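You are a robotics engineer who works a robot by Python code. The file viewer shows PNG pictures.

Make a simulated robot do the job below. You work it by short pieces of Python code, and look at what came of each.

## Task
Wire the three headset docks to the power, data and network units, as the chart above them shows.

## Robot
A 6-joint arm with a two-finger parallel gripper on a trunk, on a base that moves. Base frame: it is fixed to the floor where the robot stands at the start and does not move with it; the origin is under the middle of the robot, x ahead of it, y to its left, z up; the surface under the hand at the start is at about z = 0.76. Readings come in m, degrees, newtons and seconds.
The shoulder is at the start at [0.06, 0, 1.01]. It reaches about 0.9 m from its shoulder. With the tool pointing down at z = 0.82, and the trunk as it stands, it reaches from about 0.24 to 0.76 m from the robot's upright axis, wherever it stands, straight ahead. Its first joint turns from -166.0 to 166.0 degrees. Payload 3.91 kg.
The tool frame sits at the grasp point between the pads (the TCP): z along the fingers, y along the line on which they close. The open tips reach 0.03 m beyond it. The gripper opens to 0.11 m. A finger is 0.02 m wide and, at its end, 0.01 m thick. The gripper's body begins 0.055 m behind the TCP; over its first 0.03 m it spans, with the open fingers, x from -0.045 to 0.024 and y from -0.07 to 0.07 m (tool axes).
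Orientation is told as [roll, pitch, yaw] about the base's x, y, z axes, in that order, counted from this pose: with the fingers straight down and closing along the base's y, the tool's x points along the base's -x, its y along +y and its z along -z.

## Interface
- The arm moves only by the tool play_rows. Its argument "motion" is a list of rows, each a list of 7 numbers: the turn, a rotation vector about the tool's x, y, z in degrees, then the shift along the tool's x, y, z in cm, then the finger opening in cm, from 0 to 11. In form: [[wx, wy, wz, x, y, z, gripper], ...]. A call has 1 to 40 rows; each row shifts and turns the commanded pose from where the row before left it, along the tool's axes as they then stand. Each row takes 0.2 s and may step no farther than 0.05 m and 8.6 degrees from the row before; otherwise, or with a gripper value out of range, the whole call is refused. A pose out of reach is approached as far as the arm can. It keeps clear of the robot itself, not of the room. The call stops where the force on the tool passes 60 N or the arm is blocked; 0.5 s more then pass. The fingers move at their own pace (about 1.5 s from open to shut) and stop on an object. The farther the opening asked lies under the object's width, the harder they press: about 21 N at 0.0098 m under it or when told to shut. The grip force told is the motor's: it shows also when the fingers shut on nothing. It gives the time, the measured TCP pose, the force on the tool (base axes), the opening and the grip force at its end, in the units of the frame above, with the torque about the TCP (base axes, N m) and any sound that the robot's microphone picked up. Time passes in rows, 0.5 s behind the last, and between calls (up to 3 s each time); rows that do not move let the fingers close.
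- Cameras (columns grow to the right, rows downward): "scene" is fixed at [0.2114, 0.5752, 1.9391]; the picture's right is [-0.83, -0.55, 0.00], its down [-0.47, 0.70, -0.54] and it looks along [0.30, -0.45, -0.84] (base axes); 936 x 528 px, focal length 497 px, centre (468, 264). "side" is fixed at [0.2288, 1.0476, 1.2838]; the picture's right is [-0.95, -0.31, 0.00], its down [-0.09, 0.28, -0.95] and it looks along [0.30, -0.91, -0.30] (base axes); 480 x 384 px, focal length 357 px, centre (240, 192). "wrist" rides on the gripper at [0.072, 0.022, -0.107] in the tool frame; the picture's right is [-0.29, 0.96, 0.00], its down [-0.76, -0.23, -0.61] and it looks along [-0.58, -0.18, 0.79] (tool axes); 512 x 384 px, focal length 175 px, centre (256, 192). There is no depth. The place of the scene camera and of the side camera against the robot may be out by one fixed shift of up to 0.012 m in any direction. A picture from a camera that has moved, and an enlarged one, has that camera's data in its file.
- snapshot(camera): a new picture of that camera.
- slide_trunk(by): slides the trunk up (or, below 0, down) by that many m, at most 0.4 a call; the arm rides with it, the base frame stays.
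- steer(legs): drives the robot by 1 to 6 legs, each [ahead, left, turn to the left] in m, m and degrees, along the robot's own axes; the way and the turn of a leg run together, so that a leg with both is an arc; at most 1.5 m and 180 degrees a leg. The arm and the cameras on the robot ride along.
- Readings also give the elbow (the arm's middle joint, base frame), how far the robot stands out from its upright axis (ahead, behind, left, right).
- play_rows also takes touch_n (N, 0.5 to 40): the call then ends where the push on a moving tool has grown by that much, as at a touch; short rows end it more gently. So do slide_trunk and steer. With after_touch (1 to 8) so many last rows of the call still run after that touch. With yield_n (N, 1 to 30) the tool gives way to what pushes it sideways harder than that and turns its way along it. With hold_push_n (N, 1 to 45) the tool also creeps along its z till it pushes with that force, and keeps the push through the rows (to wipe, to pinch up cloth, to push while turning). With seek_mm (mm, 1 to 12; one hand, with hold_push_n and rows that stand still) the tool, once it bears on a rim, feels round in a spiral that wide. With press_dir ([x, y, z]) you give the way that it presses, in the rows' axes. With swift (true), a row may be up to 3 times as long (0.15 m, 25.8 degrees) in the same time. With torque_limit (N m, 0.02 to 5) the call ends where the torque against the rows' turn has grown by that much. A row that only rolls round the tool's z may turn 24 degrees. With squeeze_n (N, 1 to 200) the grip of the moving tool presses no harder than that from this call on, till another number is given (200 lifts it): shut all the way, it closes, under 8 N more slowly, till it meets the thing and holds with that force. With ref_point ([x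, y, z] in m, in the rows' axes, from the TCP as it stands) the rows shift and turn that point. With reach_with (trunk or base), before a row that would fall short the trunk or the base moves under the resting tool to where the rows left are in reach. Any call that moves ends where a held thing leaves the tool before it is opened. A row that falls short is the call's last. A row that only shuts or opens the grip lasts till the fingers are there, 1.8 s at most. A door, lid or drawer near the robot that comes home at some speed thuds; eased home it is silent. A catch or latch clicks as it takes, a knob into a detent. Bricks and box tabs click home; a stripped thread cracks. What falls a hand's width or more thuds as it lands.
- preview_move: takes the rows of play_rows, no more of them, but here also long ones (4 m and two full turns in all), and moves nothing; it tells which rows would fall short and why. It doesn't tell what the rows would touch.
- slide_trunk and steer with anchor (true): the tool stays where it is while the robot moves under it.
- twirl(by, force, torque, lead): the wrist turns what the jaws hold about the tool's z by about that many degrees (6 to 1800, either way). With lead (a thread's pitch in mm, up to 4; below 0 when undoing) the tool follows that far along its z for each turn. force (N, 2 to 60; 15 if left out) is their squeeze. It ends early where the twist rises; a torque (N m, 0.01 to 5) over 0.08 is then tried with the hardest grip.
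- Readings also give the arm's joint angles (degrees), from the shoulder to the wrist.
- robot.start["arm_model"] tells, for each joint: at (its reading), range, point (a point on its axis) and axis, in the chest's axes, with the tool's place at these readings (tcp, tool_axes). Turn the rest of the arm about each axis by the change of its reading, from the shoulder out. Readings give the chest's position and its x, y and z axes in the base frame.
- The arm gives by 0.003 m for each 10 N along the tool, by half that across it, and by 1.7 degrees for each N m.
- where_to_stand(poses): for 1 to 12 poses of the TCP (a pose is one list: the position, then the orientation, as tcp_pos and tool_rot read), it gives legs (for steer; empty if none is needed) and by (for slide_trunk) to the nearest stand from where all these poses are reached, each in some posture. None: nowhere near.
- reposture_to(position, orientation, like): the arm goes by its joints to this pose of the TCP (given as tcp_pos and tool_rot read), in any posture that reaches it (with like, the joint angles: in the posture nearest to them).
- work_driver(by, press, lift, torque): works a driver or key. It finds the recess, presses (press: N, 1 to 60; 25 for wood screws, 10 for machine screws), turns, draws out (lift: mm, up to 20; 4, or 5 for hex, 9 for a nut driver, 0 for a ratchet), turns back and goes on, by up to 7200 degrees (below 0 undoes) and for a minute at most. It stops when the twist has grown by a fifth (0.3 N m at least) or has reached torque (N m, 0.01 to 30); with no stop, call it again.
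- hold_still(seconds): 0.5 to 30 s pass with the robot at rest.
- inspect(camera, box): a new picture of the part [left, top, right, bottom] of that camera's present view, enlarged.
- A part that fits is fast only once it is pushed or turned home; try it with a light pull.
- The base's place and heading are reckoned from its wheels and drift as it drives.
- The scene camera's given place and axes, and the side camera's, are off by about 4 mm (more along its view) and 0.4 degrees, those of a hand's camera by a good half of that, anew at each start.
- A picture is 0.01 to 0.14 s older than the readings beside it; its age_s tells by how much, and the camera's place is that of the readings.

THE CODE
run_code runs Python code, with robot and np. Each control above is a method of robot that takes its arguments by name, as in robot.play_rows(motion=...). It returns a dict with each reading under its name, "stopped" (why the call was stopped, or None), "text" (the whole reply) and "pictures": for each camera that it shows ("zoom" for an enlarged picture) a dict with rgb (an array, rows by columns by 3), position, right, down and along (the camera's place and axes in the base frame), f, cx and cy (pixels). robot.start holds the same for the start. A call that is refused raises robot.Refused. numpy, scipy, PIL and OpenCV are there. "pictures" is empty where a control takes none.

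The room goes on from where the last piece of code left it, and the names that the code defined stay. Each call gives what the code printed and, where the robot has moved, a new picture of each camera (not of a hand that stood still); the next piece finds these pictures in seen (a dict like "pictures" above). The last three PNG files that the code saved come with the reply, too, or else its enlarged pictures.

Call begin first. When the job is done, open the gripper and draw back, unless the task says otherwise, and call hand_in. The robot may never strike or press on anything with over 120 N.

Request:
begin()

```text
The code runs in /workdir/runs/start0.
time: 0.0
tcp_pos: [0.3881, -0.1473, 1.2646]
tool_rot: [0.0, 0.0, -0.1]
force: [0.3, 0.6, -0.1]
moment: [0.03, -0.03, -0.05]
gripper_width: 0.11
grip_force: 0.0
joint angles: [24.2, 10.4, 0.0, 57.9, 0.0, 111.7, -24.2]
elbow: [0.0925, -0.0156, 1.3728]
trunk travel left (down, up): [-0.45, 0.14]
robot x, y, heading: [-0.0055, 0.0014, 0.2]
stands out: [0.44, 0.296, 0.296, 0.296]
chest position: [0.0001, 0.0003, 1.0103]
chest axes: [[1.0, 0.0, -0.0003], [0.0, 1.0, -0.0002], [0.0003, 0.0002, 1.0]]
at 0 s; pictures: scene, wrist, side
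```

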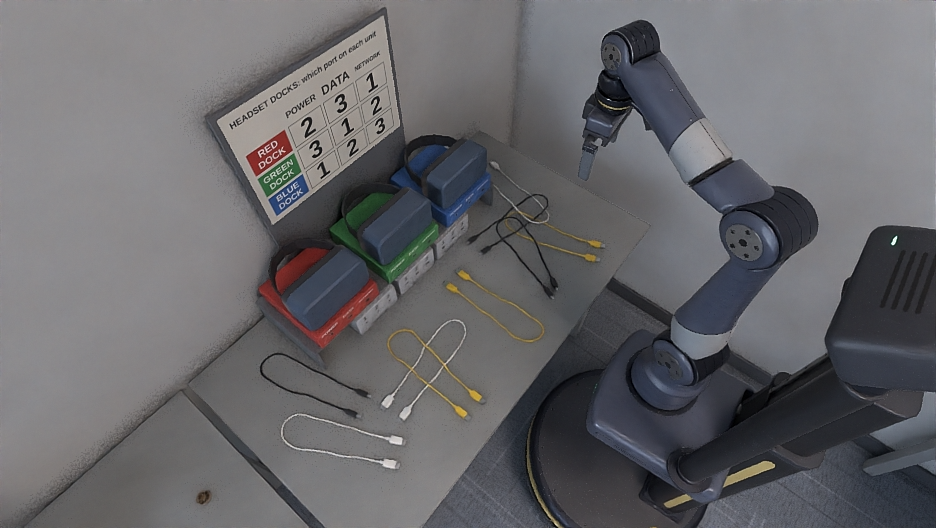

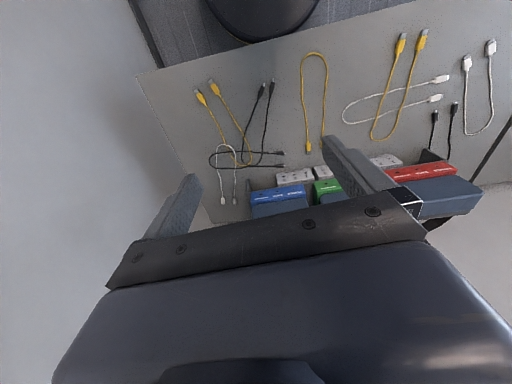

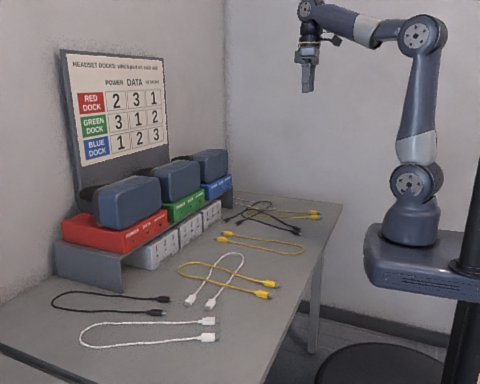

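```python
import pprint
print(robot.start.keys())
pprint.pprint(robot.start["arm_model"])
for k,v in robot.start["pictures"].items():
    print(k,{a:(b if a!='rgb' else b.shape) for a,b in v.items()})
r=robot.inspect(camera="scene",box=[200,0,420,240])
r=robot.inspect(camera="scene",box=[300,180,500,350])
r=robot.inspect(camera="side",box=[90,170,250,290])
print(r['text'])
```

```text
dict_keys(['stopped', 'text', 'time', 'tcp_pos', 'tool_rot', 'force', 'moment', 'gripper_width', 'grip_force', 'joint angles', 'elbow', 'trunk travel left (down, up)', 'robot x, y, heading', 'stands out', 'chest position', 'chest axes', 'pictures', 'arm_model'])
{'at': [24.22, 10.4, 0.0, 57.86, 0.0, 111.74, -24.22],
 'axis': [[0.0003, 0.0002, -1.0],
          [0.4102, 0.912, 0.0003],
          [0.0, 0.0, 0.0],
          [0.4102, 0.912, 0.0003],
          [0.847, -0.3811, 0.3705],
          [0.4102, 0.912, 0.0002],
          [0.0003, 0.0001, -1.0]],
 'point': [[0.0597, -0.0002, -0.1655],
           [0.0597, -0.0002, 0.0002],
           [0.0776, -0.0083, 0.1076],
           [0.0926, -0.0151, 0.3636],
           [0.1938, -0.0606, 0.3756],
           [0.3873, -0.1477, 0.4603],
           [0.3874, -0.1477, 0.3903]],
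 'range': [[-164.0, 164.0],
           [-84.0, 118.0],
           [0.0, 0.0],
           [2.0, 152.0],
           [-164.0, 164.0],
           [-115.0, 115.0],
           [-172.0, 172.0]],
 'slides': [False, False, False, False, False, False, False],
 'tcp': [0.3874, -0.1477, 0.2553],
 'tool_axes': [[-1.0, 0.0, -0.0003],
               [0.0, 1.0, 0.0001],
               [0.0003, 0.0001, -1.0]]}
scene {'position': array([0.2114, 0.5752, 1.9391]), 'right': array([-0.8323, -0.5543,  0.    ]), 'down': array([-0.4655,  0.6989, -0.5431]), 'along': array([ 0.301 , -0.452 , -0.8397]), 'f': 497.1, 'cx': 468.0, 'cy': 264.0, 'age_s': 0.082, 'rgb': (528, 936, 3)}
wrist {'position': array([ 0.3164, -0.126 ,  1.371 ]), 'right': array([ 0.2898,  0.9571, -0.0015]), 'down': array([ 0.7603, -0.2292,  0.6078]), 'along': array([ 0.5814, -0.1772, -0.7941]), 'f': 175.3, 'cx': 256.0, 'cy': 192.0, 'age_s': 0.027, 'rgb': (384, 512, 3)}
side {'position': array([0.2288, 1.0476, 1.2838]), 'right': array([-0.9501, -0.3121,  0.    ]), 'down': array([-0.0936,  0.285 , -0.9539]), 'along': array([ 0.2977, -0.9063, -0.3   ]), 'f': 357.1, 'cx': 240.0, 'cy': 192.0, 'age_s': 0.098, 'rgb': (384, 480, 3)}
3.00 times; it has an f, cx and cy of its own
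at 0 s; pictures: 002_zoom.png, 003_zoom.png, 004_zoom.png
```

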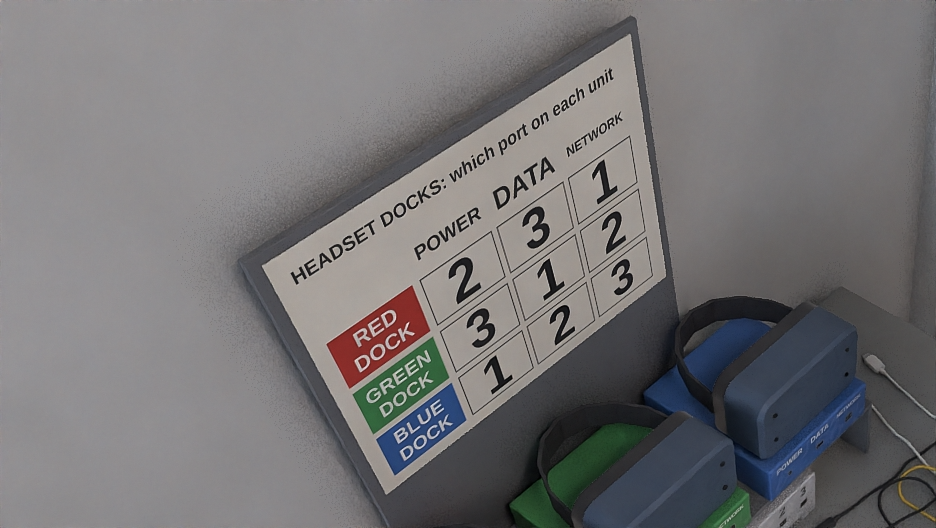

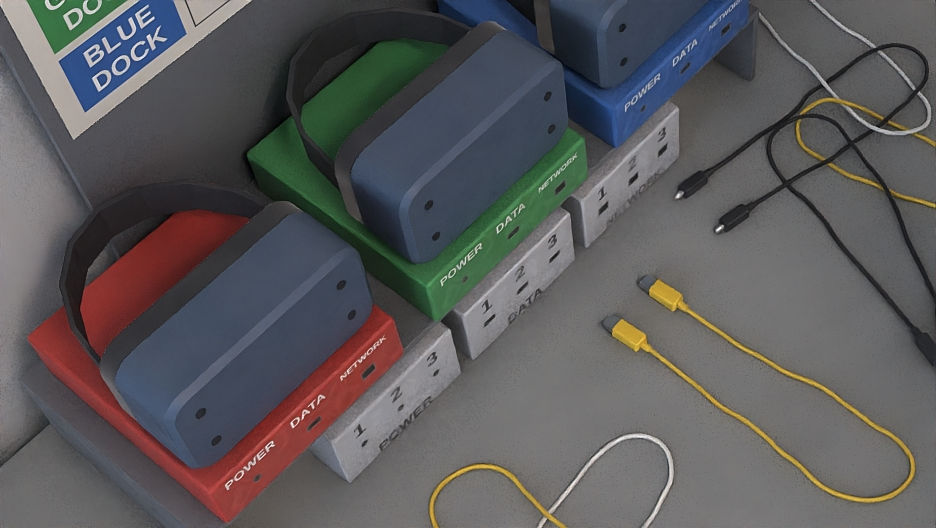

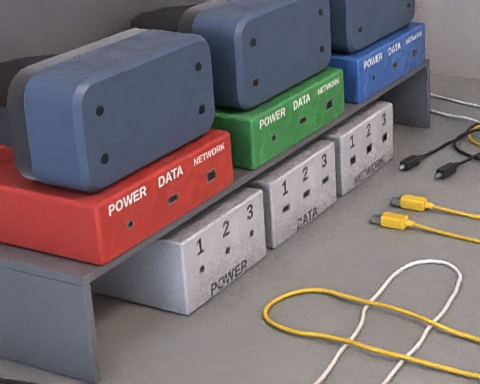

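```python
r=robot.inspect(camera="scene",box=[250,330,440,490])
r=robot.inspect(camera="scene",box=[360,290,540,430])
r=robot.inspect(camera="scene",box=[440,150,640,310])
```

```text
at 0 s; pictures: 005_zoom.png, 006_zoom.png, 007_zoom.png
```

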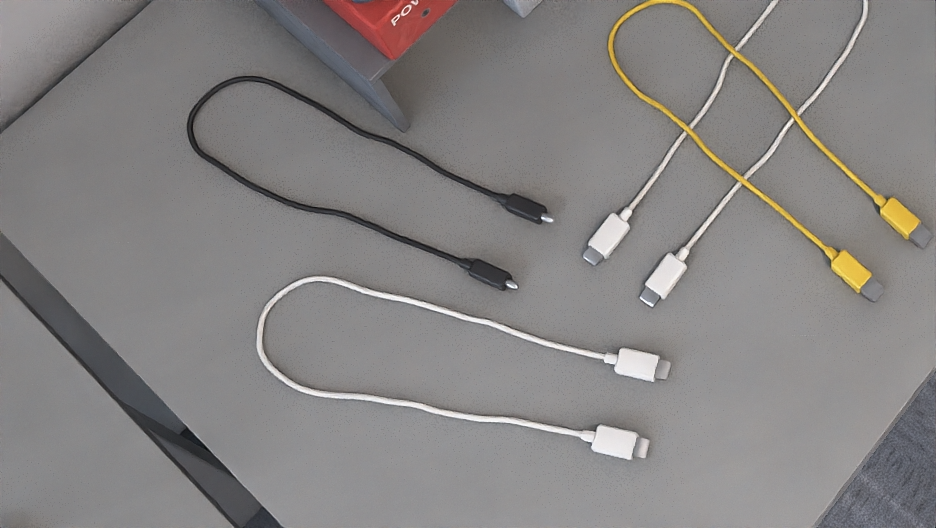

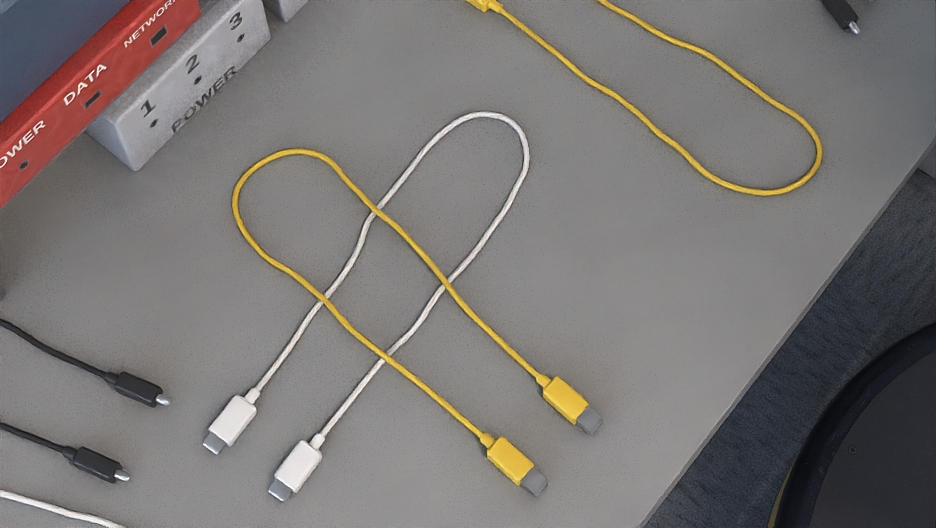

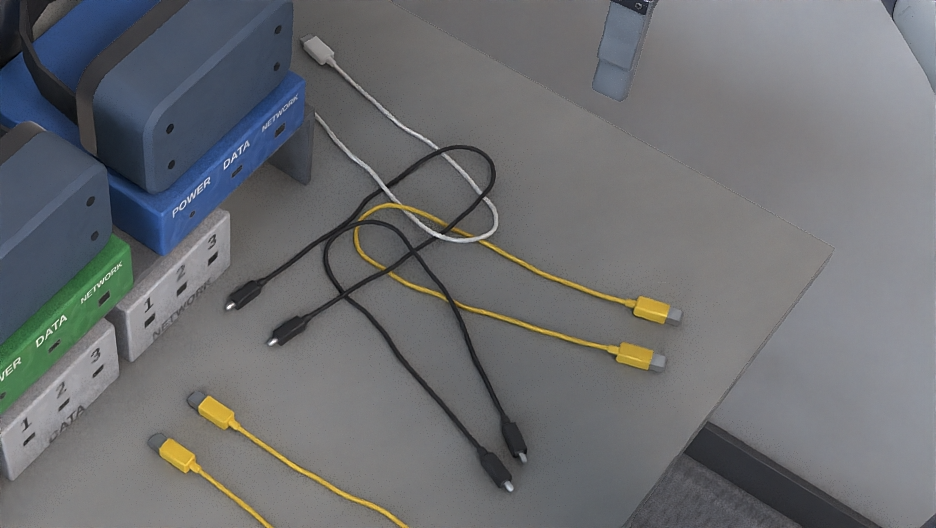

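```python
import numpy as np, cv2
from scipy.spatial.transform import Rotation as Rot
from PIL import Image, ImageDraw
np.set_printoptions(precision=4,suppress=True,linewidth=150)
R0=np.diag([-1.,1,-1])
def rpy2R(rpy): return Rot.from_euler('xyz',rpy,degrees=True).as_matrix()@R0
def R2rpy(R): return Rot.from_matrix(R@R0.T).as_euler('xyz',degrees=True)
def ray(c,u,v):
    d=np.array(c['along'])+np.array(c['right'])*(u-c['cx'])/c['f']+np.array(c['down'])*(v-c['cy'])/c['f']
    return np.array(c['position']),d/np.linalg.norm(d)
def onz(c,u,v,z):
    o,d=ray(c,u,v); return o+d*(z-o[2])/d[2]
def onplane(c,u,v,p,n):
    o,d=ray(c,u,v); return o+d*np.dot(np.array(p)-o,n)/np.dot(d,n)
def proj(c,p):
    q=np.array(p)-c['position']; z=q@c['along']
    return np.array([c['cx']+c['f']*(q@c['right'])/z, c['cy']+c['f']*(q@c['down'])/z])
def tri(obs):
    A=np.zeros((3,3));b=np.zeros(3)
    for c,u,v in obs:
        o,d=ray(c,u,v); M=np.eye(3)-np.outer(d,d); A+=M;b+=M@o
    p=np.linalg.solve(A,b)
    return p,[np.round(proj(c,p)-[u,v],1) for c,u,v in obs]
zs=robot.inspect(camera="scene",box=[300,180,500,350])['pictures']['zoom']
zd=robot.inspect(camera="side",box=[90,170,250,290])['pictures']['zoom']
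pp={'RP':((258,478),(130,224)),'RD':((314,423),(172,198)),'RN':((368,371),(211,175)),
'GP':((465,279),(273,137)),'GD':((514,233),(303,120)),'GN':((560,189),(330,104)),
'BP':((643,108),(374,77)),'BD':((686,68),(395,66)),'BN':((727,29),(414,55)),
'P1':((364,443),(202,268)),'P2':((401,407),(227,250)),'P3':((436,373),(251,233)),
'D1':((489,321),(285,207)),'D2':((522,288),(305,193)),'D3':((554,257),(324,180)),
'N1':((604,208),(353,160)),'N2':((633,177),(368,149)),'N3':((662,149),(384,139))}
P0={}
for k,(a,b) in pp.items():
    p,e=tri([(zs,*a),(zd,*b)]);P0[k]=p;print(k,p,e)
S=robot.start['pictures']['scene']
for n,uv in dict(tfl=(437,505),tfr=(650,224),tbr=(480,131),tbl=(188,385),Y1a=(465,275),Y1b=(453,288),K1a=(364,394),K1b=(351,412),W1a=(396,440),W1b=(391,463),W2a=(388,401),W2b=(406,411),Y2a=(477,396),Y2b=(461,411),Y3a=(595,243),Y3b=(590,257),K2a=(486,250),K2b=(473,238),K3a=(553,281),K3b=(549,291),W3a=(495,165)).items():
    print(n,onz(S,*uv,0.765))
```

```text
RP [0.7421 0.3449 0.8933] [array([-3.4, -0.8]), array([3. , 0.7])]
RD [0.7374 0.2875 0.8937] [array([-3.2, -0.8]), array([2.8, 0.7])]
RN [0.7317 0.2303 0.8941] [array([-2.6, -0.7]), array([2.2, 0.5])]
GP [0.7213 0.123  0.895 ] [array([-3.1, -1. ]), array([2.5, 0.6])]
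GD [0.7152 0.0656 0.8948] [array([-2.7, -0.9]), array([2.1, 0.5])]
GN [0.7093 0.0095 0.8954] [array([-2.2, -0.8]), array([1.7, 0.4])]
BP [ 0.7002 -0.0992  0.8957] [array([-2.2, -0.8]), array([1.6, 0.4])]
BD [ 0.6957 -0.1589  0.8928] [array([-2.4, -0.9]), array([1.8, 0.4])]
BN [ 0.6913 -0.2181  0.8912] [array([-2.8, -1.1]), array([2.1, 0.5])]
P1 [0.7335 0.2552 0.8091] [array([-2.2, -0.6]), array([2. , 0.4])]
P2 [0.7303 0.2129 0.8082] [array([-2.8, -0.8]), array([2.4, 0.5])]
P3 [0.726  0.172  0.8084] [array([-2.6, -0.8]), array([2.2, 0.5])]
D1 [0.7193 0.1085 0.8107] [array([-2.9, -0.9]), array([2.4, 0.5])]
D2 [0.7162 0.066  0.8096] [array([-2.8, -1. ]), array([2.3, 0.5])]
D3 [0.7124 0.0246 0.8089] [array([-2.8, -1. ]), array([2.3, 0.5])]
N1 [ 0.7059 -0.0425  0.8087] [array([-2.3, -0.8]), array([1.8, 0.4])]
N2 [ 0.7046 -0.0861  0.8067] [array([-2.3, -0.9]), array([1.8, 0.4])]
N3 [ 0.7006 -0.1278  0.8054] [array([-1.8, -0.7]), array([1.4, 0.3])]
tfl [0.3468 0.4915 0.765 ]
tfr [ 0.2612 -0.4738  0.765 ]
tbr [ 0.897  -0.5279  0.765 ]
tbl [1.0045 0.6119 0.765 ]
Y1a [ 0.6191 -0.022   0.765 ]
Y1b [0.6231 0.0308 0.765 ]
K1a [0.634  0.3919 0.765 ]
K1b [0.6315 0.4422 0.765 ]
W1a [0.5035 0.4338 0.765 ]
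W1b [0.4819 0.4793 0.765 ]
W2a [0.5753 0.3732 0.765 ]
W2b [0.525  0.3684 0.765 ]
Y2a [0.4051 0.2453 0.765 ]
Y2b [0.4169 0.2964 0.765 ]
Y3a [ 0.3667 -0.3206  0.765 ]
Y3b [ 0.3572 -0.2685  0.765 ]
K2a [ 0.6158 -0.1251  0.765 ]
K2b [ 0.6701 -0.1399  0.765 ]
K3a [ 0.4067 -0.1401  0.765 ]
K3b [ 0.4006 -0.1061  0.765 ]
W3a [ 0.7707 -0.422   0.765 ]
at 0 s; pictures: 008_zoom.png, 009_zoom.png
```

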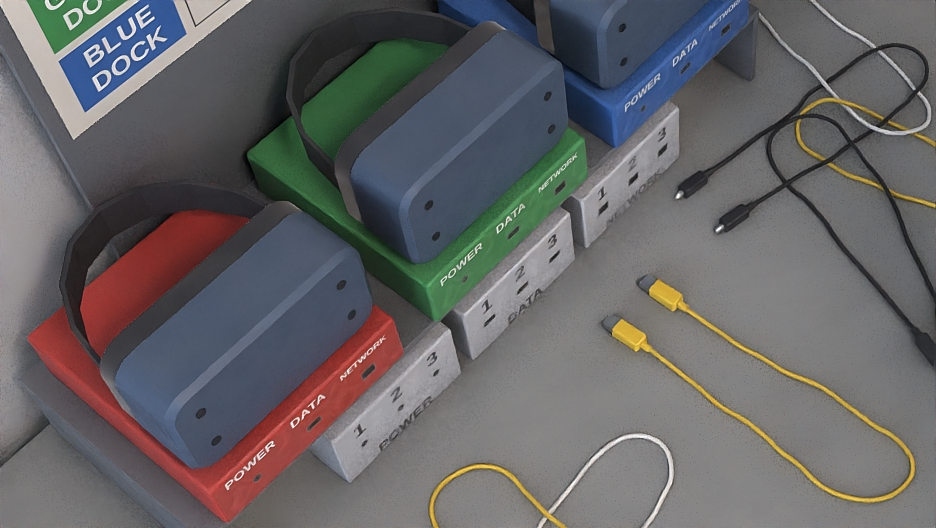

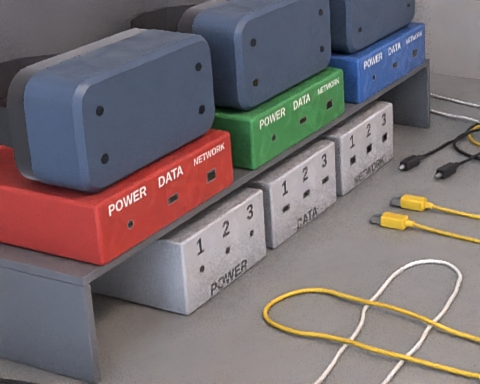

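```python
import time
ST={'r':robot.start,'g':11.0}
def cur():
    r=ST['r']; return np.array(r['tcp_pos'],float),rpy2R(r['tool_rot'])
def brief(r,tag=''):
    print(tag,'t',r['time'],'p',r['tcp_pos'],'rot',r['tool_rot'],'F',r['force'],'w',r['gripper_width'],'gf',r['grip_force'],'stop',r['stopped'])
def mkrows(wps,g=None,step=0.04,astep=7.0,start=None):
    p,R=cur() if start is None else start
    g=ST['g'] if g is None else g
    rows=[]
    for (p1,R1) in wps:
        p1=np.array(p1,float)
        rv=Rot.from_matrix(R.T@R1).as_rotvec()
        n=int(max(1,np.ceil(np.linalg.norm(p1-p)/step),np.ceil(np.degrees(np.linalg.norm(rv))/astep)))
        dp=(p1-p)/n
        for i in range(n):
            rows.append([*np.degrees(rv/n),*(R.T@dp*100),g])
            R=R@Rot.from_rotvec(rv/n).as_matrix()
        p=p1
    return [[float(x) for x in r] for r in rows]
def play(rows,**kw):
    r=robot.play_rows(motion=rows,**kw); ST['r']=r; ST['g']=rows[-1][6]; return r
def go(wps,g=None,step=0.04,astep=7.0,quiet=False,**kw):
    rows=mkrows(wps,g,step,astep)
    for i in range(0,len(rows),40):
        r=play(rows[i:i+40],**kw)
        if r['stopped']: break
    if not quiet or r['stopped']: brief(r)
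    return r
def TR(yaw,tilt): return rpy2R([0,-tilt,yaw])
print(TR(0,30))
rows=mkrows([([0.55,0.06,1.0],TR(-5,30))])
print(robot.preview_move(motion=rows)['text'])
r=go([([0.55,0.06,1.0],TR(-5,30))])
print(r['text'])
```

```text
[[-0.866  0.     0.5  ]
 [ 0.     1.     0.   ]
 [-0.5    0.    -0.866]]
every row is in reach
 t 3.2 p [0.5491, 0.0598, 1.0008] rot [0.1, -30.0, -5.1] F [-0.5, 0.7, 0.6] w 0.11 gf 0.1 stop None
time: 3.2
tcp_pos: [0.5491, 0.0598, 1.0008]
tool_rot: [0.1, -30.0, -5.1]
force: [-0.5, 0.7, 0.6]
moment: [0.03, 0.02, 0.01]
gripper_width: 0.11
grip_force: 0.1
joint angles: [-9.9, 21.8, 0.0, 95.4, -13.1, 34.3, 24.0]
elbow: [0.1673, 0.0195, 1.3626]
joints allow a turn about the tool's z of: [150.0, -190.0]
trunk travel left (down, up): [-0.45, 0.14]
robot x, y, heading: [-0.0055, 0.0014, 0.2]
stands out: [0.578, 0.296, 0.296, 0.296]
chest position: [0.0004, 0.0007, 1.0103]
chest axes: [[1.0, 0.0, -0.0006], [0.0, 1.0, -0.0006], [0.0006, 0.0006, 1.0]]
at 3 s; pictures: scene, wrist, side
```

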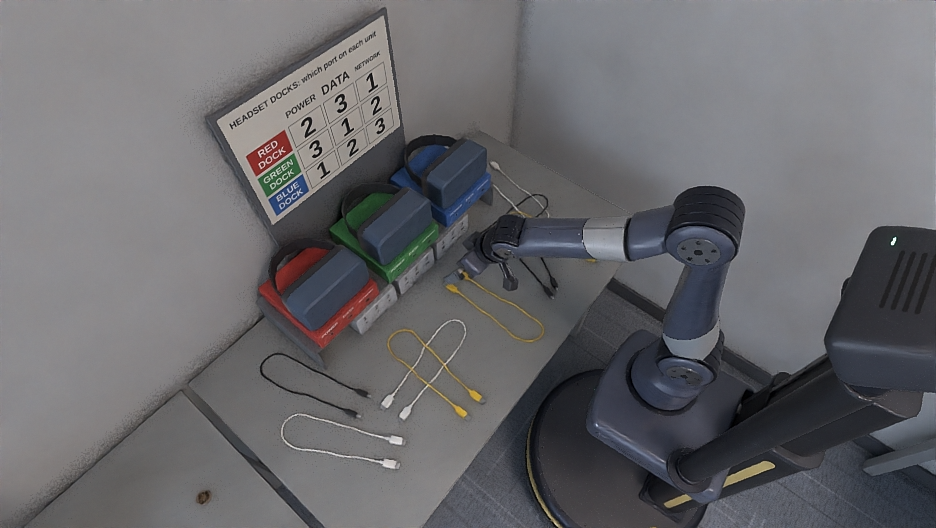

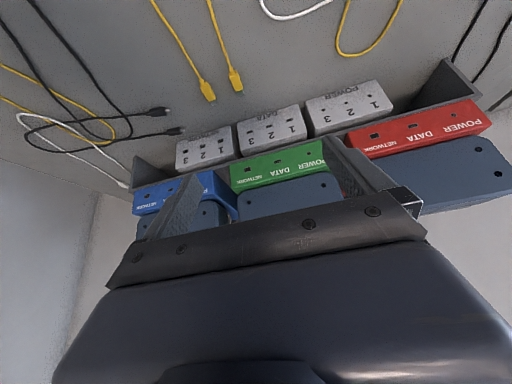

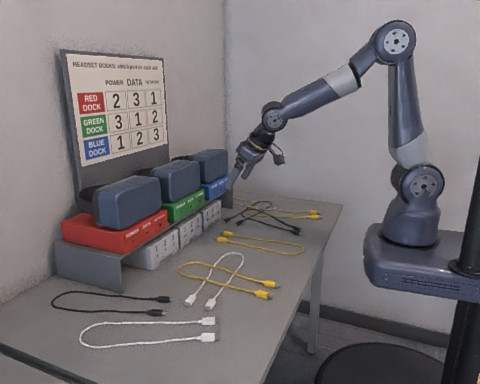

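```python
def zoom(cam,box): return robot.inspect(camera=cam,box=[float(b) for b in box])['pictures']['zoom']
a=zoom('side',[205,105,305,205])
b=zoom('wrist',[225,90,335,190])
c=zoom('wrist',[180,50,265,114])
print({k:v for k,v in c.items() if k!='rgb'})
```

```text
{'position': array([0.4362, 0.0914, 1.0579]), 'right': array([0.3359, 0.9306, 0.1454]), 'down': array([ 0.3331, -0.2618,  0.9058]), 'along': array([ 0.881 , -0.2559, -0.398 ]), 'f': 1051.6, 'cx': 457.0, 'cy': 852.0, 'age_s': 0.022}
at 3 s; pictures: 013_zoom.png, 014_zoom.png, 015_zoom.png
```

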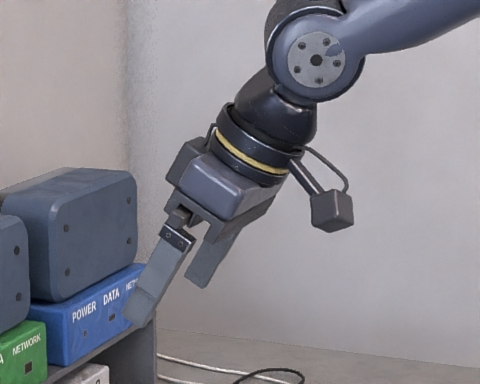

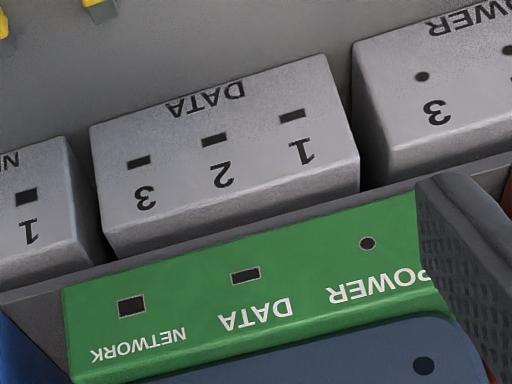

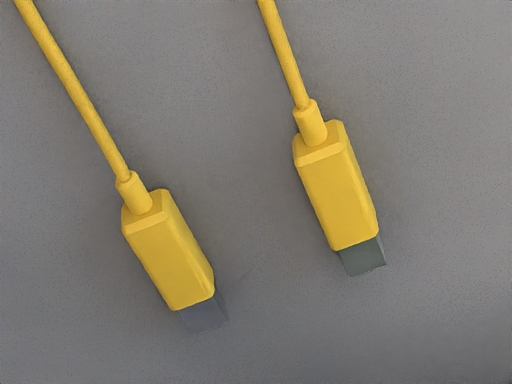

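```python
def wcam():
    return robot.snapshot(camera='wrist')['pictures']['wrist']
def zoom_at(c,p,cam='wrist',w=85.3,h=64):
    u,v=proj(c,p); H,W=c['rgb'].shape[:2]
    u=np.clip(u,w/2,W-w/2); v=np.clip(v,h/2,H-h/2)
    return zoom(cam,[u-w/2,v-h/2,u+w/2,v+h/2])
def darkblob(z,uv,maxd=90,minA=40):
    g=cv2.GaussianBlur(z['rgb'].max(axis=2).astype(np.float32),(0,0),1.0)
    u,v=[int(round(x)) for x in uv]
    loc=g[max(0,v-60):v+60,max(0,u-60):u+60]
    if loc.size==0: return None
    bg=np.median(loc); lo=np.percentile(loc,0.5)
    th=(bg+lo)/2
    n,lab,st,ce=cv2.connectedComponentsWithStats((g<th).astype(np.uint8))
    best=None
    for i in range(1,n):
        A=st[i,4]
        if A<minA or A>12000: continue
        cs,_=cv2.findContours((lab==i).astype(np.uint8),cv2.RETR_EXTERNAL,cv2.CHAIN_APPROX_NONE)
        hull=cv2.contourArea(cv2.convexHull(cs[0]))
        if cv2.contourArea(cs[0])<0.88*hull: continue
        d=np.linalg.norm(ce[i]-uv)
        if d<maxd and (best is None or d<best[0]): best=(d,ce[i]+0.5,A,cs[0][:,0,:]+0.5)
    return best
OBS=[]
def montage(ims,cols=4,name='m.png',size=(256,192),labels=None):
    rows=(len(ims)+cols-1)//cols
    M=Image.new('RGB',(cols*size[0],rows*size[1]))
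    for i,im in enumerate(ims):
        im=(im if isinstance(im,Image.Image) else Image.fromarray(im)).resize(size,Image.LANCZOS)
        if labels: ImageDraw.Draw(im).text((3,3),str(labels[i]),fill=(255,0,255))
        M.paste(im,((i%cols)*size[0],(i//cols)*size[1]))
    M.save(name)
def survey(P,names=None,maxdist=0.33):
    c=wcam(); p,R=cur(); ims=[];lb=[]
    for k in (names or P):
        q=P[k]-c['position']
        if q@c['along']<0.05 or np.linalg.norm(q)>maxdist: continue
        u,v=proj(c,P[k])
        if not(20<u<490 and 15<v<205): continue
        z=zoom_at(c,P[k]); uv=proj(z,P[k]); b=darkblob(z,uv)
        im=Image.fromarray(z['rgb']); d=ImageDraw.Draw(im)
        d.ellipse([uv[0]-3,uv[1]-3,uv[0]+3,uv[1]+3],outline=(0,255,255))
        if b is not None:
            d.line([tuple(x) for x in b[3]],fill=(255,0,0),width=2)
            OBS.append(dict(k=k,uv=b[1],c={a:z[a] for a in z if a!='rgb'},p=p,R=R,cont=b[3]))
        ims.append(im);lb.append(k+(' #%d'%(len(OBS)-1) if b is not None else ' none'))
    return ims,lb
r=go([([0.60,0.06,0.93],TR(-5,30))])
ims,lb=survey(P0)
montage(ims,labels=lb)
```

```text
t 4.3 p [0.5987, 0.0586, 0.9293] rot [0.1, -29.8, -5.2] F [-0.2, -0.8, 0.2] w 0.11 gf 0.0 stop None
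at 4 s; pictures: scene, wrist, side, m.png
```

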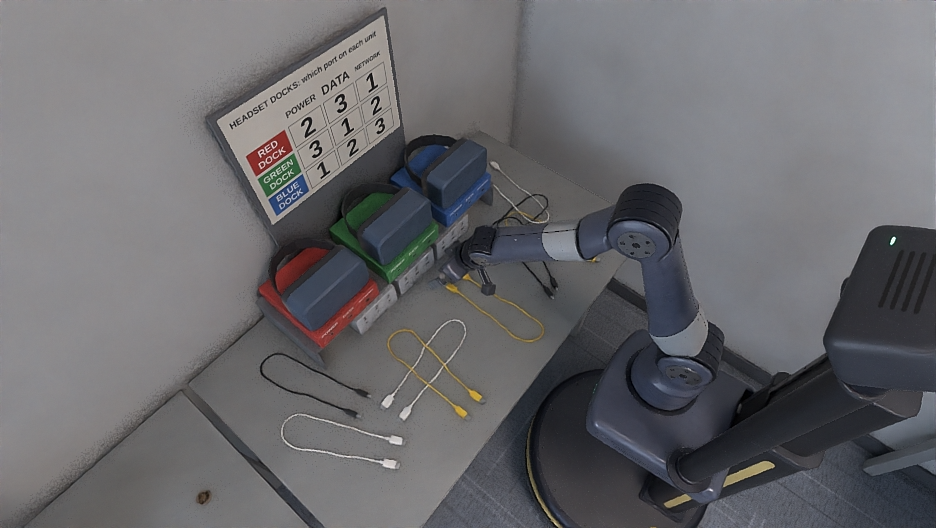

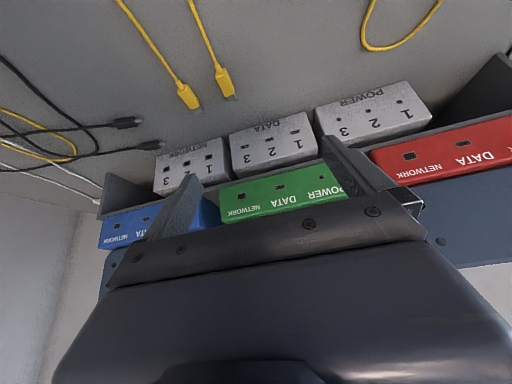

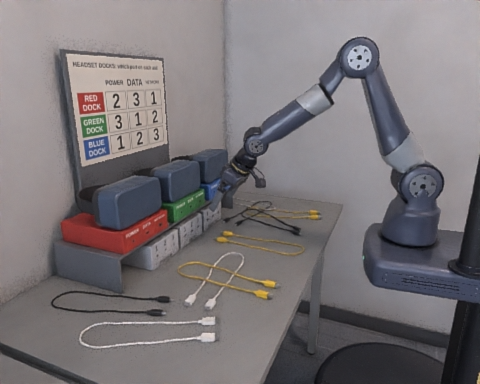

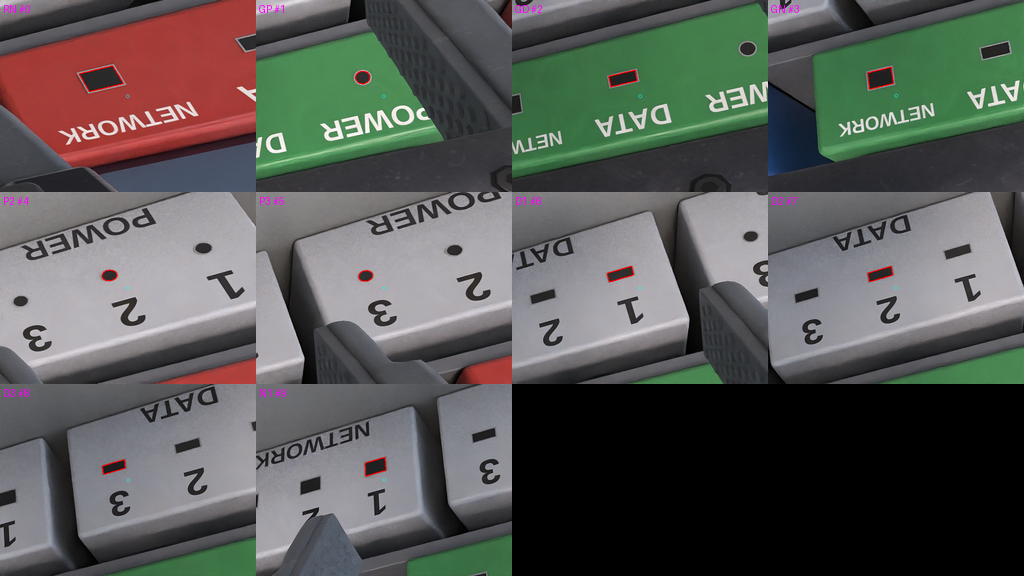

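```python
P1={k:v+np.array([0,-0.005,-0.011]) for k,v in P0.items()}
allims=[];alllb=[]
def fx(y): return 0.714+0.093*(y-0.06)
for (d,y,z,yaw,tilt) in [(0.11,0.20,0.94,-5,30),(0.11,0.33,0.94,-5,30),(0.11,0.27,0.87,-20,40),(0.10,0.20,0.86,10,30),(0.10,0.07,0.86,-5,30),(0.10,-0.07,0.86,-5,30),(0.11,-0.17,0.94,-5,30),(0.11,-0.10,0.95,-25,20),(0.11,-0.16,0.90,20,40),(0.11,0.0,0.94,15,40)]:
    r=go([([fx(y)-d,y,z],TR(yaw,tilt))])
    if r['stopped']: break
    robot.hold_still(seconds=0.5); 
    ST['r']=robot.hold_still(seconds=0.5)
    ims,lb=survey(P1); allims+=ims; alllb+=lb
print(len(allims))
montage(allims[:48],cols=8,labels=alllb[:48],size=(170,128),name='m1.png')
if len(allims)>48: montage(allims[48:],cols=8,labels=alllb[48:],size=(170,128),name='m2.png')
```

```text
t 5.7 p [0.615, 0.201, 0.9379] rot [-0.1, -29.9, -4.5] F [-0.1, 0.4, -0.3] w 0.11 gf 0.2 stop None
 t 7.9 p [0.6348, 0.3311, 0.9394] rot [-0.7, -30.0, -4.9] F [1.2, 0.5, 0.1] w 0.11 gf 0.1 stop None
 t 9.9 p [0.6209, 0.2687, 0.8713] rot [0.6, -39.9, -20.6] F [0.4, -0.6, 0.1] w 0.11 gf 0.0 stop None
 t 12.9 p [0.6264, 0.201, 0.8594] rot [-0.3, -30.0, 9.9] F [0.2, -1.0, 0.1] w 0.11 gf 0.0 stop None
 t 15.3 p [0.6171, 0.0711, 0.8599] rot [0.0, -30.0, -4.9] F [0.2, -0.4, -0.4] w 0.11 gf 0.1 stop None
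 t 17.5 p [0.5996, -0.0724, 0.8588] rot [0.1, -30.0, -4.9] F [0.4, -1.0, -0.2] w 0.11 gf 0.0 stop None
 t 20.1 p [0.5822, -0.1687, 0.9375] rot [0.1, -29.9, -5.2] F [-0.3, 0.4, 0.9] w 0.11 gf 0.1 stop None
 t 22.3 p [0.5915, -0.0999, 0.9518] rot [-0.4, -20.2, -25.2] F [0.2, -0.2, -0.1] w 0.11 gf 0.1 stop None
 t 25.4 p [0.5819, -0.1596, 0.9006] rot [0.5, -40.1, 19.9] F [0.3, 0.2, 0.0] w 0.11 gf 0.0 stop None
 t 27.8 p [0.5994, -0.0011, 0.9405] rot [0.0, -39.9, 15.3] F [-0.7, -1.0, -0.5] w 0.11 gf 0.1 stop None
79
at 29 s; pictures: scene, wrist, side, m1.png, m2.png
```

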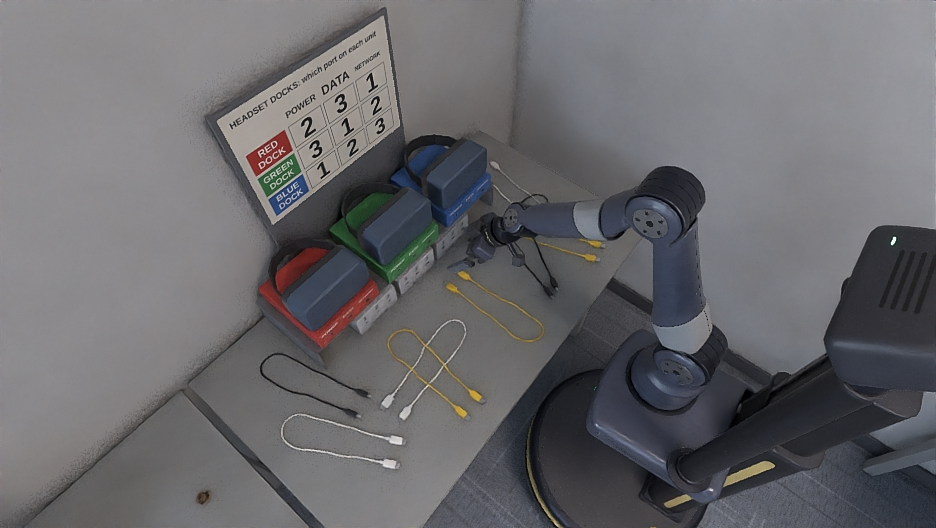

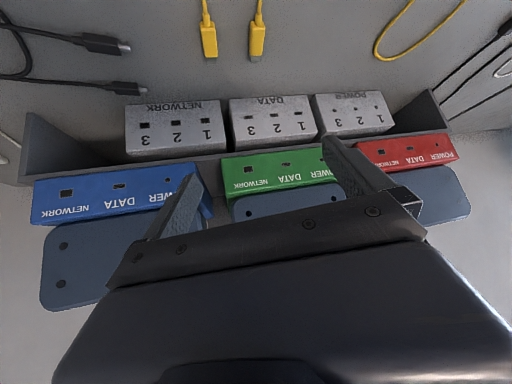

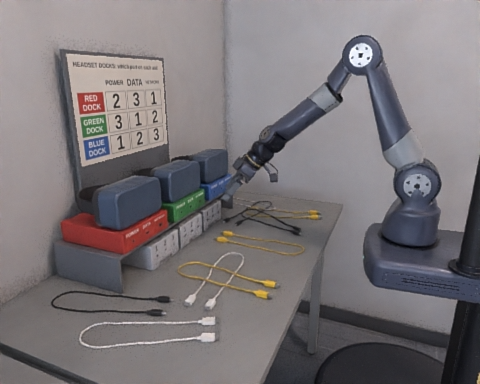

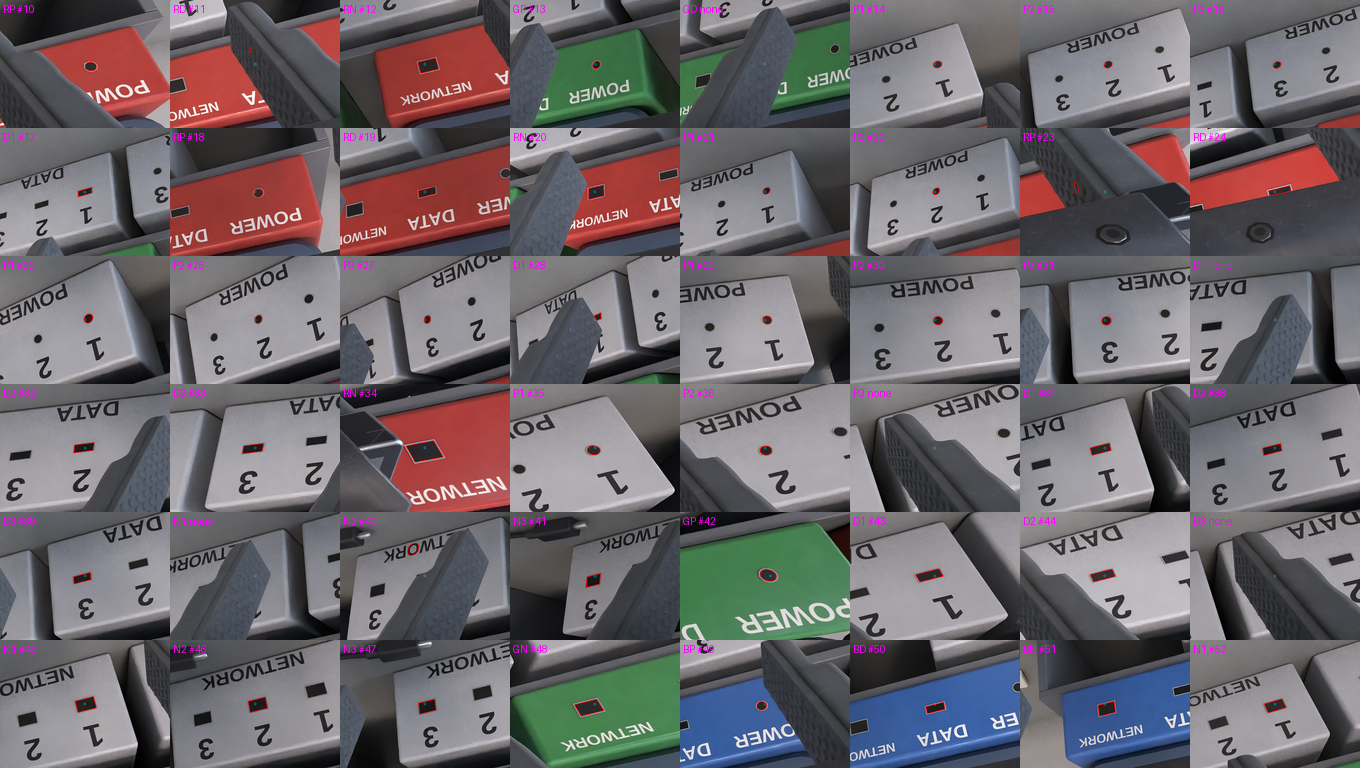

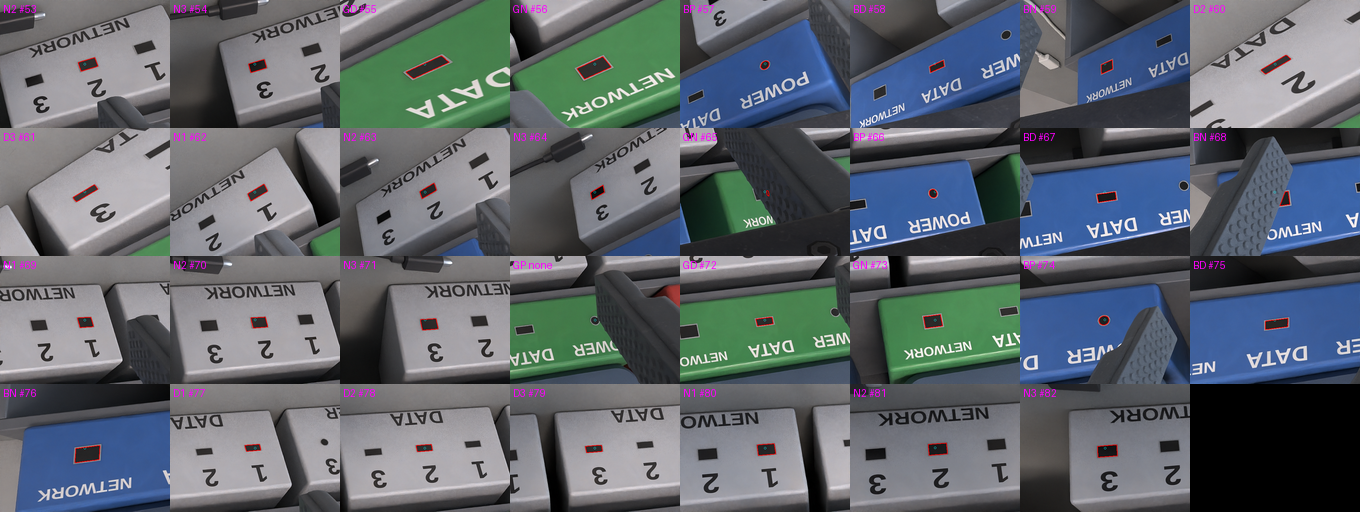

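```python
from scipy.optimize import least_squares
bad={11,23,24,28,34,40,65,68}
good=[o for i,o in enumerate(OBS) if i not in bad]
names=list(P1)
def corr(c,he):
    B=np.array([c['right'],c['down'],c['along']]).T
    U,_,Vt=np.linalg.svd(B);B=U@Vt
    B2=B@Rot.from_rotvec(he[:3]).as_matrix()
    d=dict(c); d['position']=np.array(c['position'])+B@he[3:6]
    d['right'],d['down'],d['along']=B2.T
    if len(he)>6: d['f']=c['f']*(1+he[6])
    return d
def res(x,usef):
    he=x[:7].copy(); 
    if not usef: he[6]=0
    P=x[7:].reshape(-1,3); out=[]
    for o in good:
        c=corr(o['c'],he); p=P[names.index(o['k'])]
        out+=list((proj(c,p)-o['uv']))
    out+=list(he[:3]/0.005*1.0)+list(he[3:6]/0.003*1.0)+[x[6]/0.01]
    return np.array(out)
for usef in (1,0):
    x0=np.r_[np.zeros(7),np.array([P1[k] for k in names]).ravel()]
    s=least_squares(res,x0,loss='soft_l1',f_scale=2,args=(usef,))
    e=s.fun[:-7].reshape(-1,2)
    print('he',np.degrees(s.x[:3]),s.x[3:6]*1000,s.x[6],'rms',np.sqrt((e**2).mean()),'max',np.abs(e).max())
    PB={k:s.x[7:].reshape(-1,3)[i] for i,k in enumerate(names)}
    for k in names: print(k,PB[k],sum(o['k']==k for o in good))
HE=s.x[:6].copy()
for o,ee in zip(good,e): print(o['k'],np.round(ee,1),end='; ')
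```

```text
he [-0.3849  0.3157 -0.1198] [-0.6333  2.6883 -0.0258] -0.0059932135902353925 rms 2.1865140613202074 max 7.036303968946498
RP [0.7415 0.3421 0.8893] 2
RD [1.2263 0.1102 0.6413] 1
RN [0.7331 0.2262 0.888 ] 3
GP [0.7226 0.1185 0.8879] 3
GD [0.7158 0.06   0.8892] 3
GN [0.7121 0.0028 0.8886] 4
BP [ 0.7021 -0.1056  0.8892] 4
BD [ 0.6971 -0.1635  0.8892] 4
BN [ 0.6938 -0.2229  0.8882] 3
P1 [0.7369 0.2516 0.8012] 5
P2 [0.7328 0.2094 0.8014] 6
P3 [0.7289 0.1675 0.8015] 4
D1 [0.72   0.1013 0.8031] 5
D2 [0.7168 0.0601 0.8029] 6
D3 [0.7129 0.0184 0.8032] 5
N1 [ 0.7072 -0.0472  0.803 ] 6
N2 [ 0.7042 -0.089   0.8026] 5
N3 [ 0.6993 -0.1307  0.8037] 6
he [-0.3166  0.2784 -0.1257] [-0.3811  3.0582 -1.307 ] 3.1111180627730456e-17 rms 2.202429582656584 max 7.542220756017429
RP [0.7416 0.3422 0.8894] 2
RD [0.82   0.255  0.8467] 1
RN [0.7332 0.2263 0.8881] 3
GP [0.7226 0.1186 0.888 ] 3
GD [0.7158 0.0602 0.8894] 3
GN [0.7123 0.0029 0.8886] 4
BP [ 0.7022 -0.1056  0.8893] 4
BD [ 0.697  -0.1634  0.8894] 4
BN [ 0.6935 -0.2227  0.8884] 3
P1 [0.7369 0.2516 0.8014] 5
P2 [0.7329 0.2094 0.8014] 6
P3 [0.7291 0.1676 0.8015] 4
D1 [0.72   0.1013 0.8032] 5
D2 [0.7169 0.0601 0.803 ] 6
D3 [0.713  0.0184 0.8033] 5
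N1 [ 0.7075 -0.0472  0.803 ] 6
N2 [ 0.7044 -0.089   0.8026] 5
N3 [ 0.6995 -0.1306  0.8038] 6
RN [1.  3.4]; GP [ 6.2 -0.7]; GD [2.6 2.6]; GN [4.5 1.1]; P2 [0.6 4.4]; P3 [1.9 3.8]; D1 [1.2 1.1]; D2 [3.  0.8]; D3 [2.8 1.4]; N1 [2.3 0.6]; RP [-0.3 -1.4]; RN [-4.7 -2.5]; GP [-1.4 -5.5]; P1 [-2.  -0.5]; P2 [-2.3 -1. ]; P3 [-1.6 -1.5]; D1 [-7.5 -2.7]; RP [0.3 1.6]; RD [0. 0.]; RN [ 1.  -0.4]; P1 [4.5 1.2]; P2 [3.7 0.8]; P1 [0.5 1. ]; P2 [-0.1  0.6]; P3 [ 0.9 -0.3]; P1 [-3.8  0.1]; P2 [-3.1 -0.5]; P3 [-0.9 -0.6]; D2 [-1.9 -0.4]; D3 [-1.9  0.6]; P1 [ 1. -2.]; P2 [ 1.1 -2.6]; D1 [ 2.9 -3.4]; D2 [ 5.3 -4. ]; D3 [ 4.7 -3. ]; N3 [ 2.1 -2.2]; GP [-0.7  3.5]; D1 [0.1 5.8]; D2 [1.1 4.5]; N1 [0.6 2.8]; N2 [0.8 2. ]; N3 [-0.2  3.5]; GN [ 1.  -0.1]; BP [4.1 0. ]; BD [ 3.6 -0.1]; BN [ 0.3 -0.3]; N1 [ 2.5 -0.2]; N2 [2.3 0.1]; N3 [ 3.9 -0.2]; GD [-1.3 -1.9]; GN [-2.5 -0.1]; BP [-1.1  0.2]; BD [-2.1  0.5]; BN [-1.9  1.1]; D2 [-2.7 -0.3]; D3 [-1.7 -0.4]; N1 [-2.2 -0.6]; N2 [-1.2 -0.3]; N3 [-2.4 -0.2]; BP [-1.7 -1.7]; BD [-1.1 -2.1]; N1 [-2.  -1.8]; N2 [-2.8 -1.9]; N3 [-0.1 -0.8]; GD [-0.3  0.7]; GN [-0.5 -0.3]; BP [0.2 1.2]; BD [0.4 1.3]; BN [ 0.6 -0.4]; D1 [-2.4 -0.1]; D2 [-1.  0.]; D3 [-0.4  0.6]; N1 [-0.9 -0.3]; N2 [ 0.2 -0.1]; N3 [-1.5  0.8];
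at 29 s; pictures: none, as the robot has not moved
```

```python
views=[];vi=[]
for o in good:
    key=tuple(o['p'])
    if key not in views: views.append(key)
    vi.append(views.index(key))
devs='RGBPDN'
def idx(k): return {'P':-1,'D':0,'N':1,'1':-1,'2':0,'3':1}[k[1]]
def ports(x):
    out={}
    for k in names:
        d=devs.index(k[0]); cx,cy,cz,yaw=x[2+4*d:6+4*d]; s=x[0] if d<3 else x[1]
        out[k]=np.array([cx,cy,cz])-idx(k)*s*np.array([-np.sin(yaw),np.cos(yaw),0])
    return out
nv=len(views)
def res2(x):
    he=x[:6]; dv=x[6:6+6*nv].reshape(-1,6); y=x[6+6*nv:]; P=ports(y); out=[]
    for o,v in zip(good,vi):
        out+=list((proj(corr(o['c'],he+dv[v]),P[o['k']])-o['uv'])/0.6)
    out+=list(he[:3]/0.005)+list(he[3:]/0.0025)+list((dv[:,:3]/0.002).ravel())+list((dv[:,3:]/0.0006).ravel())
    return np.array(out)
y0=[0.058,0.042]
for d in devs:
    ks=[k for k in names if k[0]==d and k!='RD']; y0+=list(np.mean([PB[k] for k in ks],0))+[-0.093]
s=least_squares(res2,np.r_[HE,np.zeros(6*nv),y0],loss='soft_l1',f_scale=2)
HE=s.x[:6].copy(); y=s.x[6+6*nv:]
print(np.degrees(HE[:3]),HE[3:]*1000, np.sqrt((s.fun[:2*len(good)]**2).mean())*0.6)
print(y[:2]); 
for i,d in enumerate(devs): print(d,y[2+4*i:5+4*i],np.degrees(y[5+4*i]))
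dv=s.x[6:6+6*nv].reshape(-1,6); print(np.c_[np.degrees(dv[:,:3]),dv[:,3:]*1000])
PORT=ports(y)
YAW=-5.3
NV=np.array([np.cos(np.radians(YAW)),np.sin(np.radians(YAW)),0]); LV=np.array([-NV[1],NV[0],0]); UP=np.array([0,0,1.])
for k in names:
    sz=[]
    for o in good:
        if o['k']==k:
            c=corr(o['c'],HE); pts=np.array([onplane(c,u,v,PORT[k],NV) for u,v in o['cont']])
            sz.append([np.ptp(pts@LV)*1000,np.ptp(pts[:,2])*1000])
    print(k,PORT[k],'n',round(PORT[k]@NV,4),np.median(sz,0))
```

```text
[-0.1663  0.1476 -0.0097] [-0.5397  1.038  -0.4104] 0.10468594294785223
[0.058 0.042]
R [0.7375 0.2843 0.886 ] -5.239953096064602
G [0.7172 0.0602 0.886 ] -5.173452720119934
B [ 0.6966 -0.1639  0.8861] -5.17634202811357
P [0.7308 0.2097 0.7999] -5.195414400996188
D [0.7171 0.0601 0.7999] -5.191277781560037
N [ 0.7036 -0.0893  0.7999] -5.205970657253197
[[-0.0394  0.0867 -0.0052  0.5781  0.4297 -0.6109]
 [ 0.0301 -0.0436 -0.0143 -0.2997 -0.2088 -0.0682]
 [-0.0541  0.0435 -0.0194  0.215   0.2675  0.0761]
 [-0.0649 -0.0513 -0.0043 -0.313   0.3812  0.1199]
 [-0.0076  0.0153 -0.0357 -0.1165  0.0426  0.6149]
 [ 0.0708  0.0743 -0.021   1.0743 -0.566  -0.448 ]
 [-0.0189  0.0069  0.11   -0.1197  0.3755 -0.3152]
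 [ 0.0006  0.0092  0.0005  0.4468 -0.3788  0.3768]
 [-0.0204 -0.0425 -0.0334 -0.4965  0.064   0.2784]
 [ 0.0713 -0.0598  0.0312 -0.4146 -0.5219  0.111 ]
 [ 0.009  -0.0104  0.0002 -0.3133  0.1228 -0.172 ]]
RP [0.7428 0.3421 0.886 ] n 0.7081 [6.7087 6.4183]
RD [0.7375 0.2843 0.886 ] n 0.7081 [13.451   5.7967]
RN [0.7322 0.2266 0.886 ] n 0.7082 [13.1138  9.1167]
GP [0.7224 0.118  0.886 ] n 0.7084 [6.4141 6.2051]
GD [0.7172 0.0602 0.886 ] n 0.7086 [13.2116  5.6417]
GN [0.712  0.0024 0.886 ] n 0.7087 [12.9432  8.9121]
BP [ 0.7019 -0.1062  0.8861] n 0.7087 [6.5025 6.2842]
BD [ 0.6966 -0.1639  0.8861] n 0.7088 [13.2717  5.6707]
BN [ 0.6914 -0.2217  0.8861] n 0.7089 [13.0151  9.0693]
P1 [0.7346 0.2515 0.7999] n 0.7082 [6.6647 6.4537]
P2 [0.7308 0.2097 0.7999] n 0.7083 [6.6793 6.4781]
P3 [0.727  0.1678 0.7999] n 0.7084 [6.6783 6.5237]
D1 [0.7209 0.102  0.7999] n 0.7084 [13.498   5.8312]
D2 [0.7171 0.0601 0.7999] n 0.7085 [13.4187  5.8406]
D3 [0.7133 0.0183 0.7999] n 0.7086 [13.4437  5.8192]
N1 [ 0.7074 -0.0474  0.7999] n 0.7087 [13.1836  9.1522]
N2 [ 0.7036 -0.0893  0.7999] n 0.7088 [13.1684  9.1747]
N3 [ 0.6998 -0.1311  0.7999] n 0.7089 [13.1165  9.0458]
at 29 s; pictures: none, as the robot has not moved
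```

```python
YAW=-5.2
NV=np.array([np.cos(np.radians(YAW)),np.sin(np.radians(YAW)),0]); LV=np.array([-NV[1],NV[0],0])
def wz(p,w=85.3,h=64,c=None):
    c=corr(c or wcam(),HE); return corr(zoom_at(c,p,w=w,h=h),HE)
def rest(t=0.5): ST['r']=robot.hold_still(seconds=t); return ST['r']
r=go([([0.62,0.0,0.86],TR(-5,0))]); rest()
v1=wz([0.62,-0.022,0.767]); v2=wz([0.623,0.03,0.767])
r=go([([0.62,0.0,0.85],TR(-70,20))]); rest()
v3=wz([0.62,-0.022,0.767]); v4=wz([0.623,0.03,0.767])
montage([v['rgb'] for v in (v1,v2,v3,v4)],cols=2,size=(512,384))
```

```text
t 30.7 p [0.6208, 0.0025, 0.8604] rot [-0.2, 0.0, -5.1] F [-0.3, 0.0, 0.5] w 0.11 gf 0.1 stop None
 t 33.6 p [0.6179, 0.0001, 0.8504] rot [0.1, -20.0, -70.1] F [-0.7, -0.2, 0.5] w 0.11 gf 0.1 stop None
at 34 s; pictures: scene, wrist, side, m.png
```

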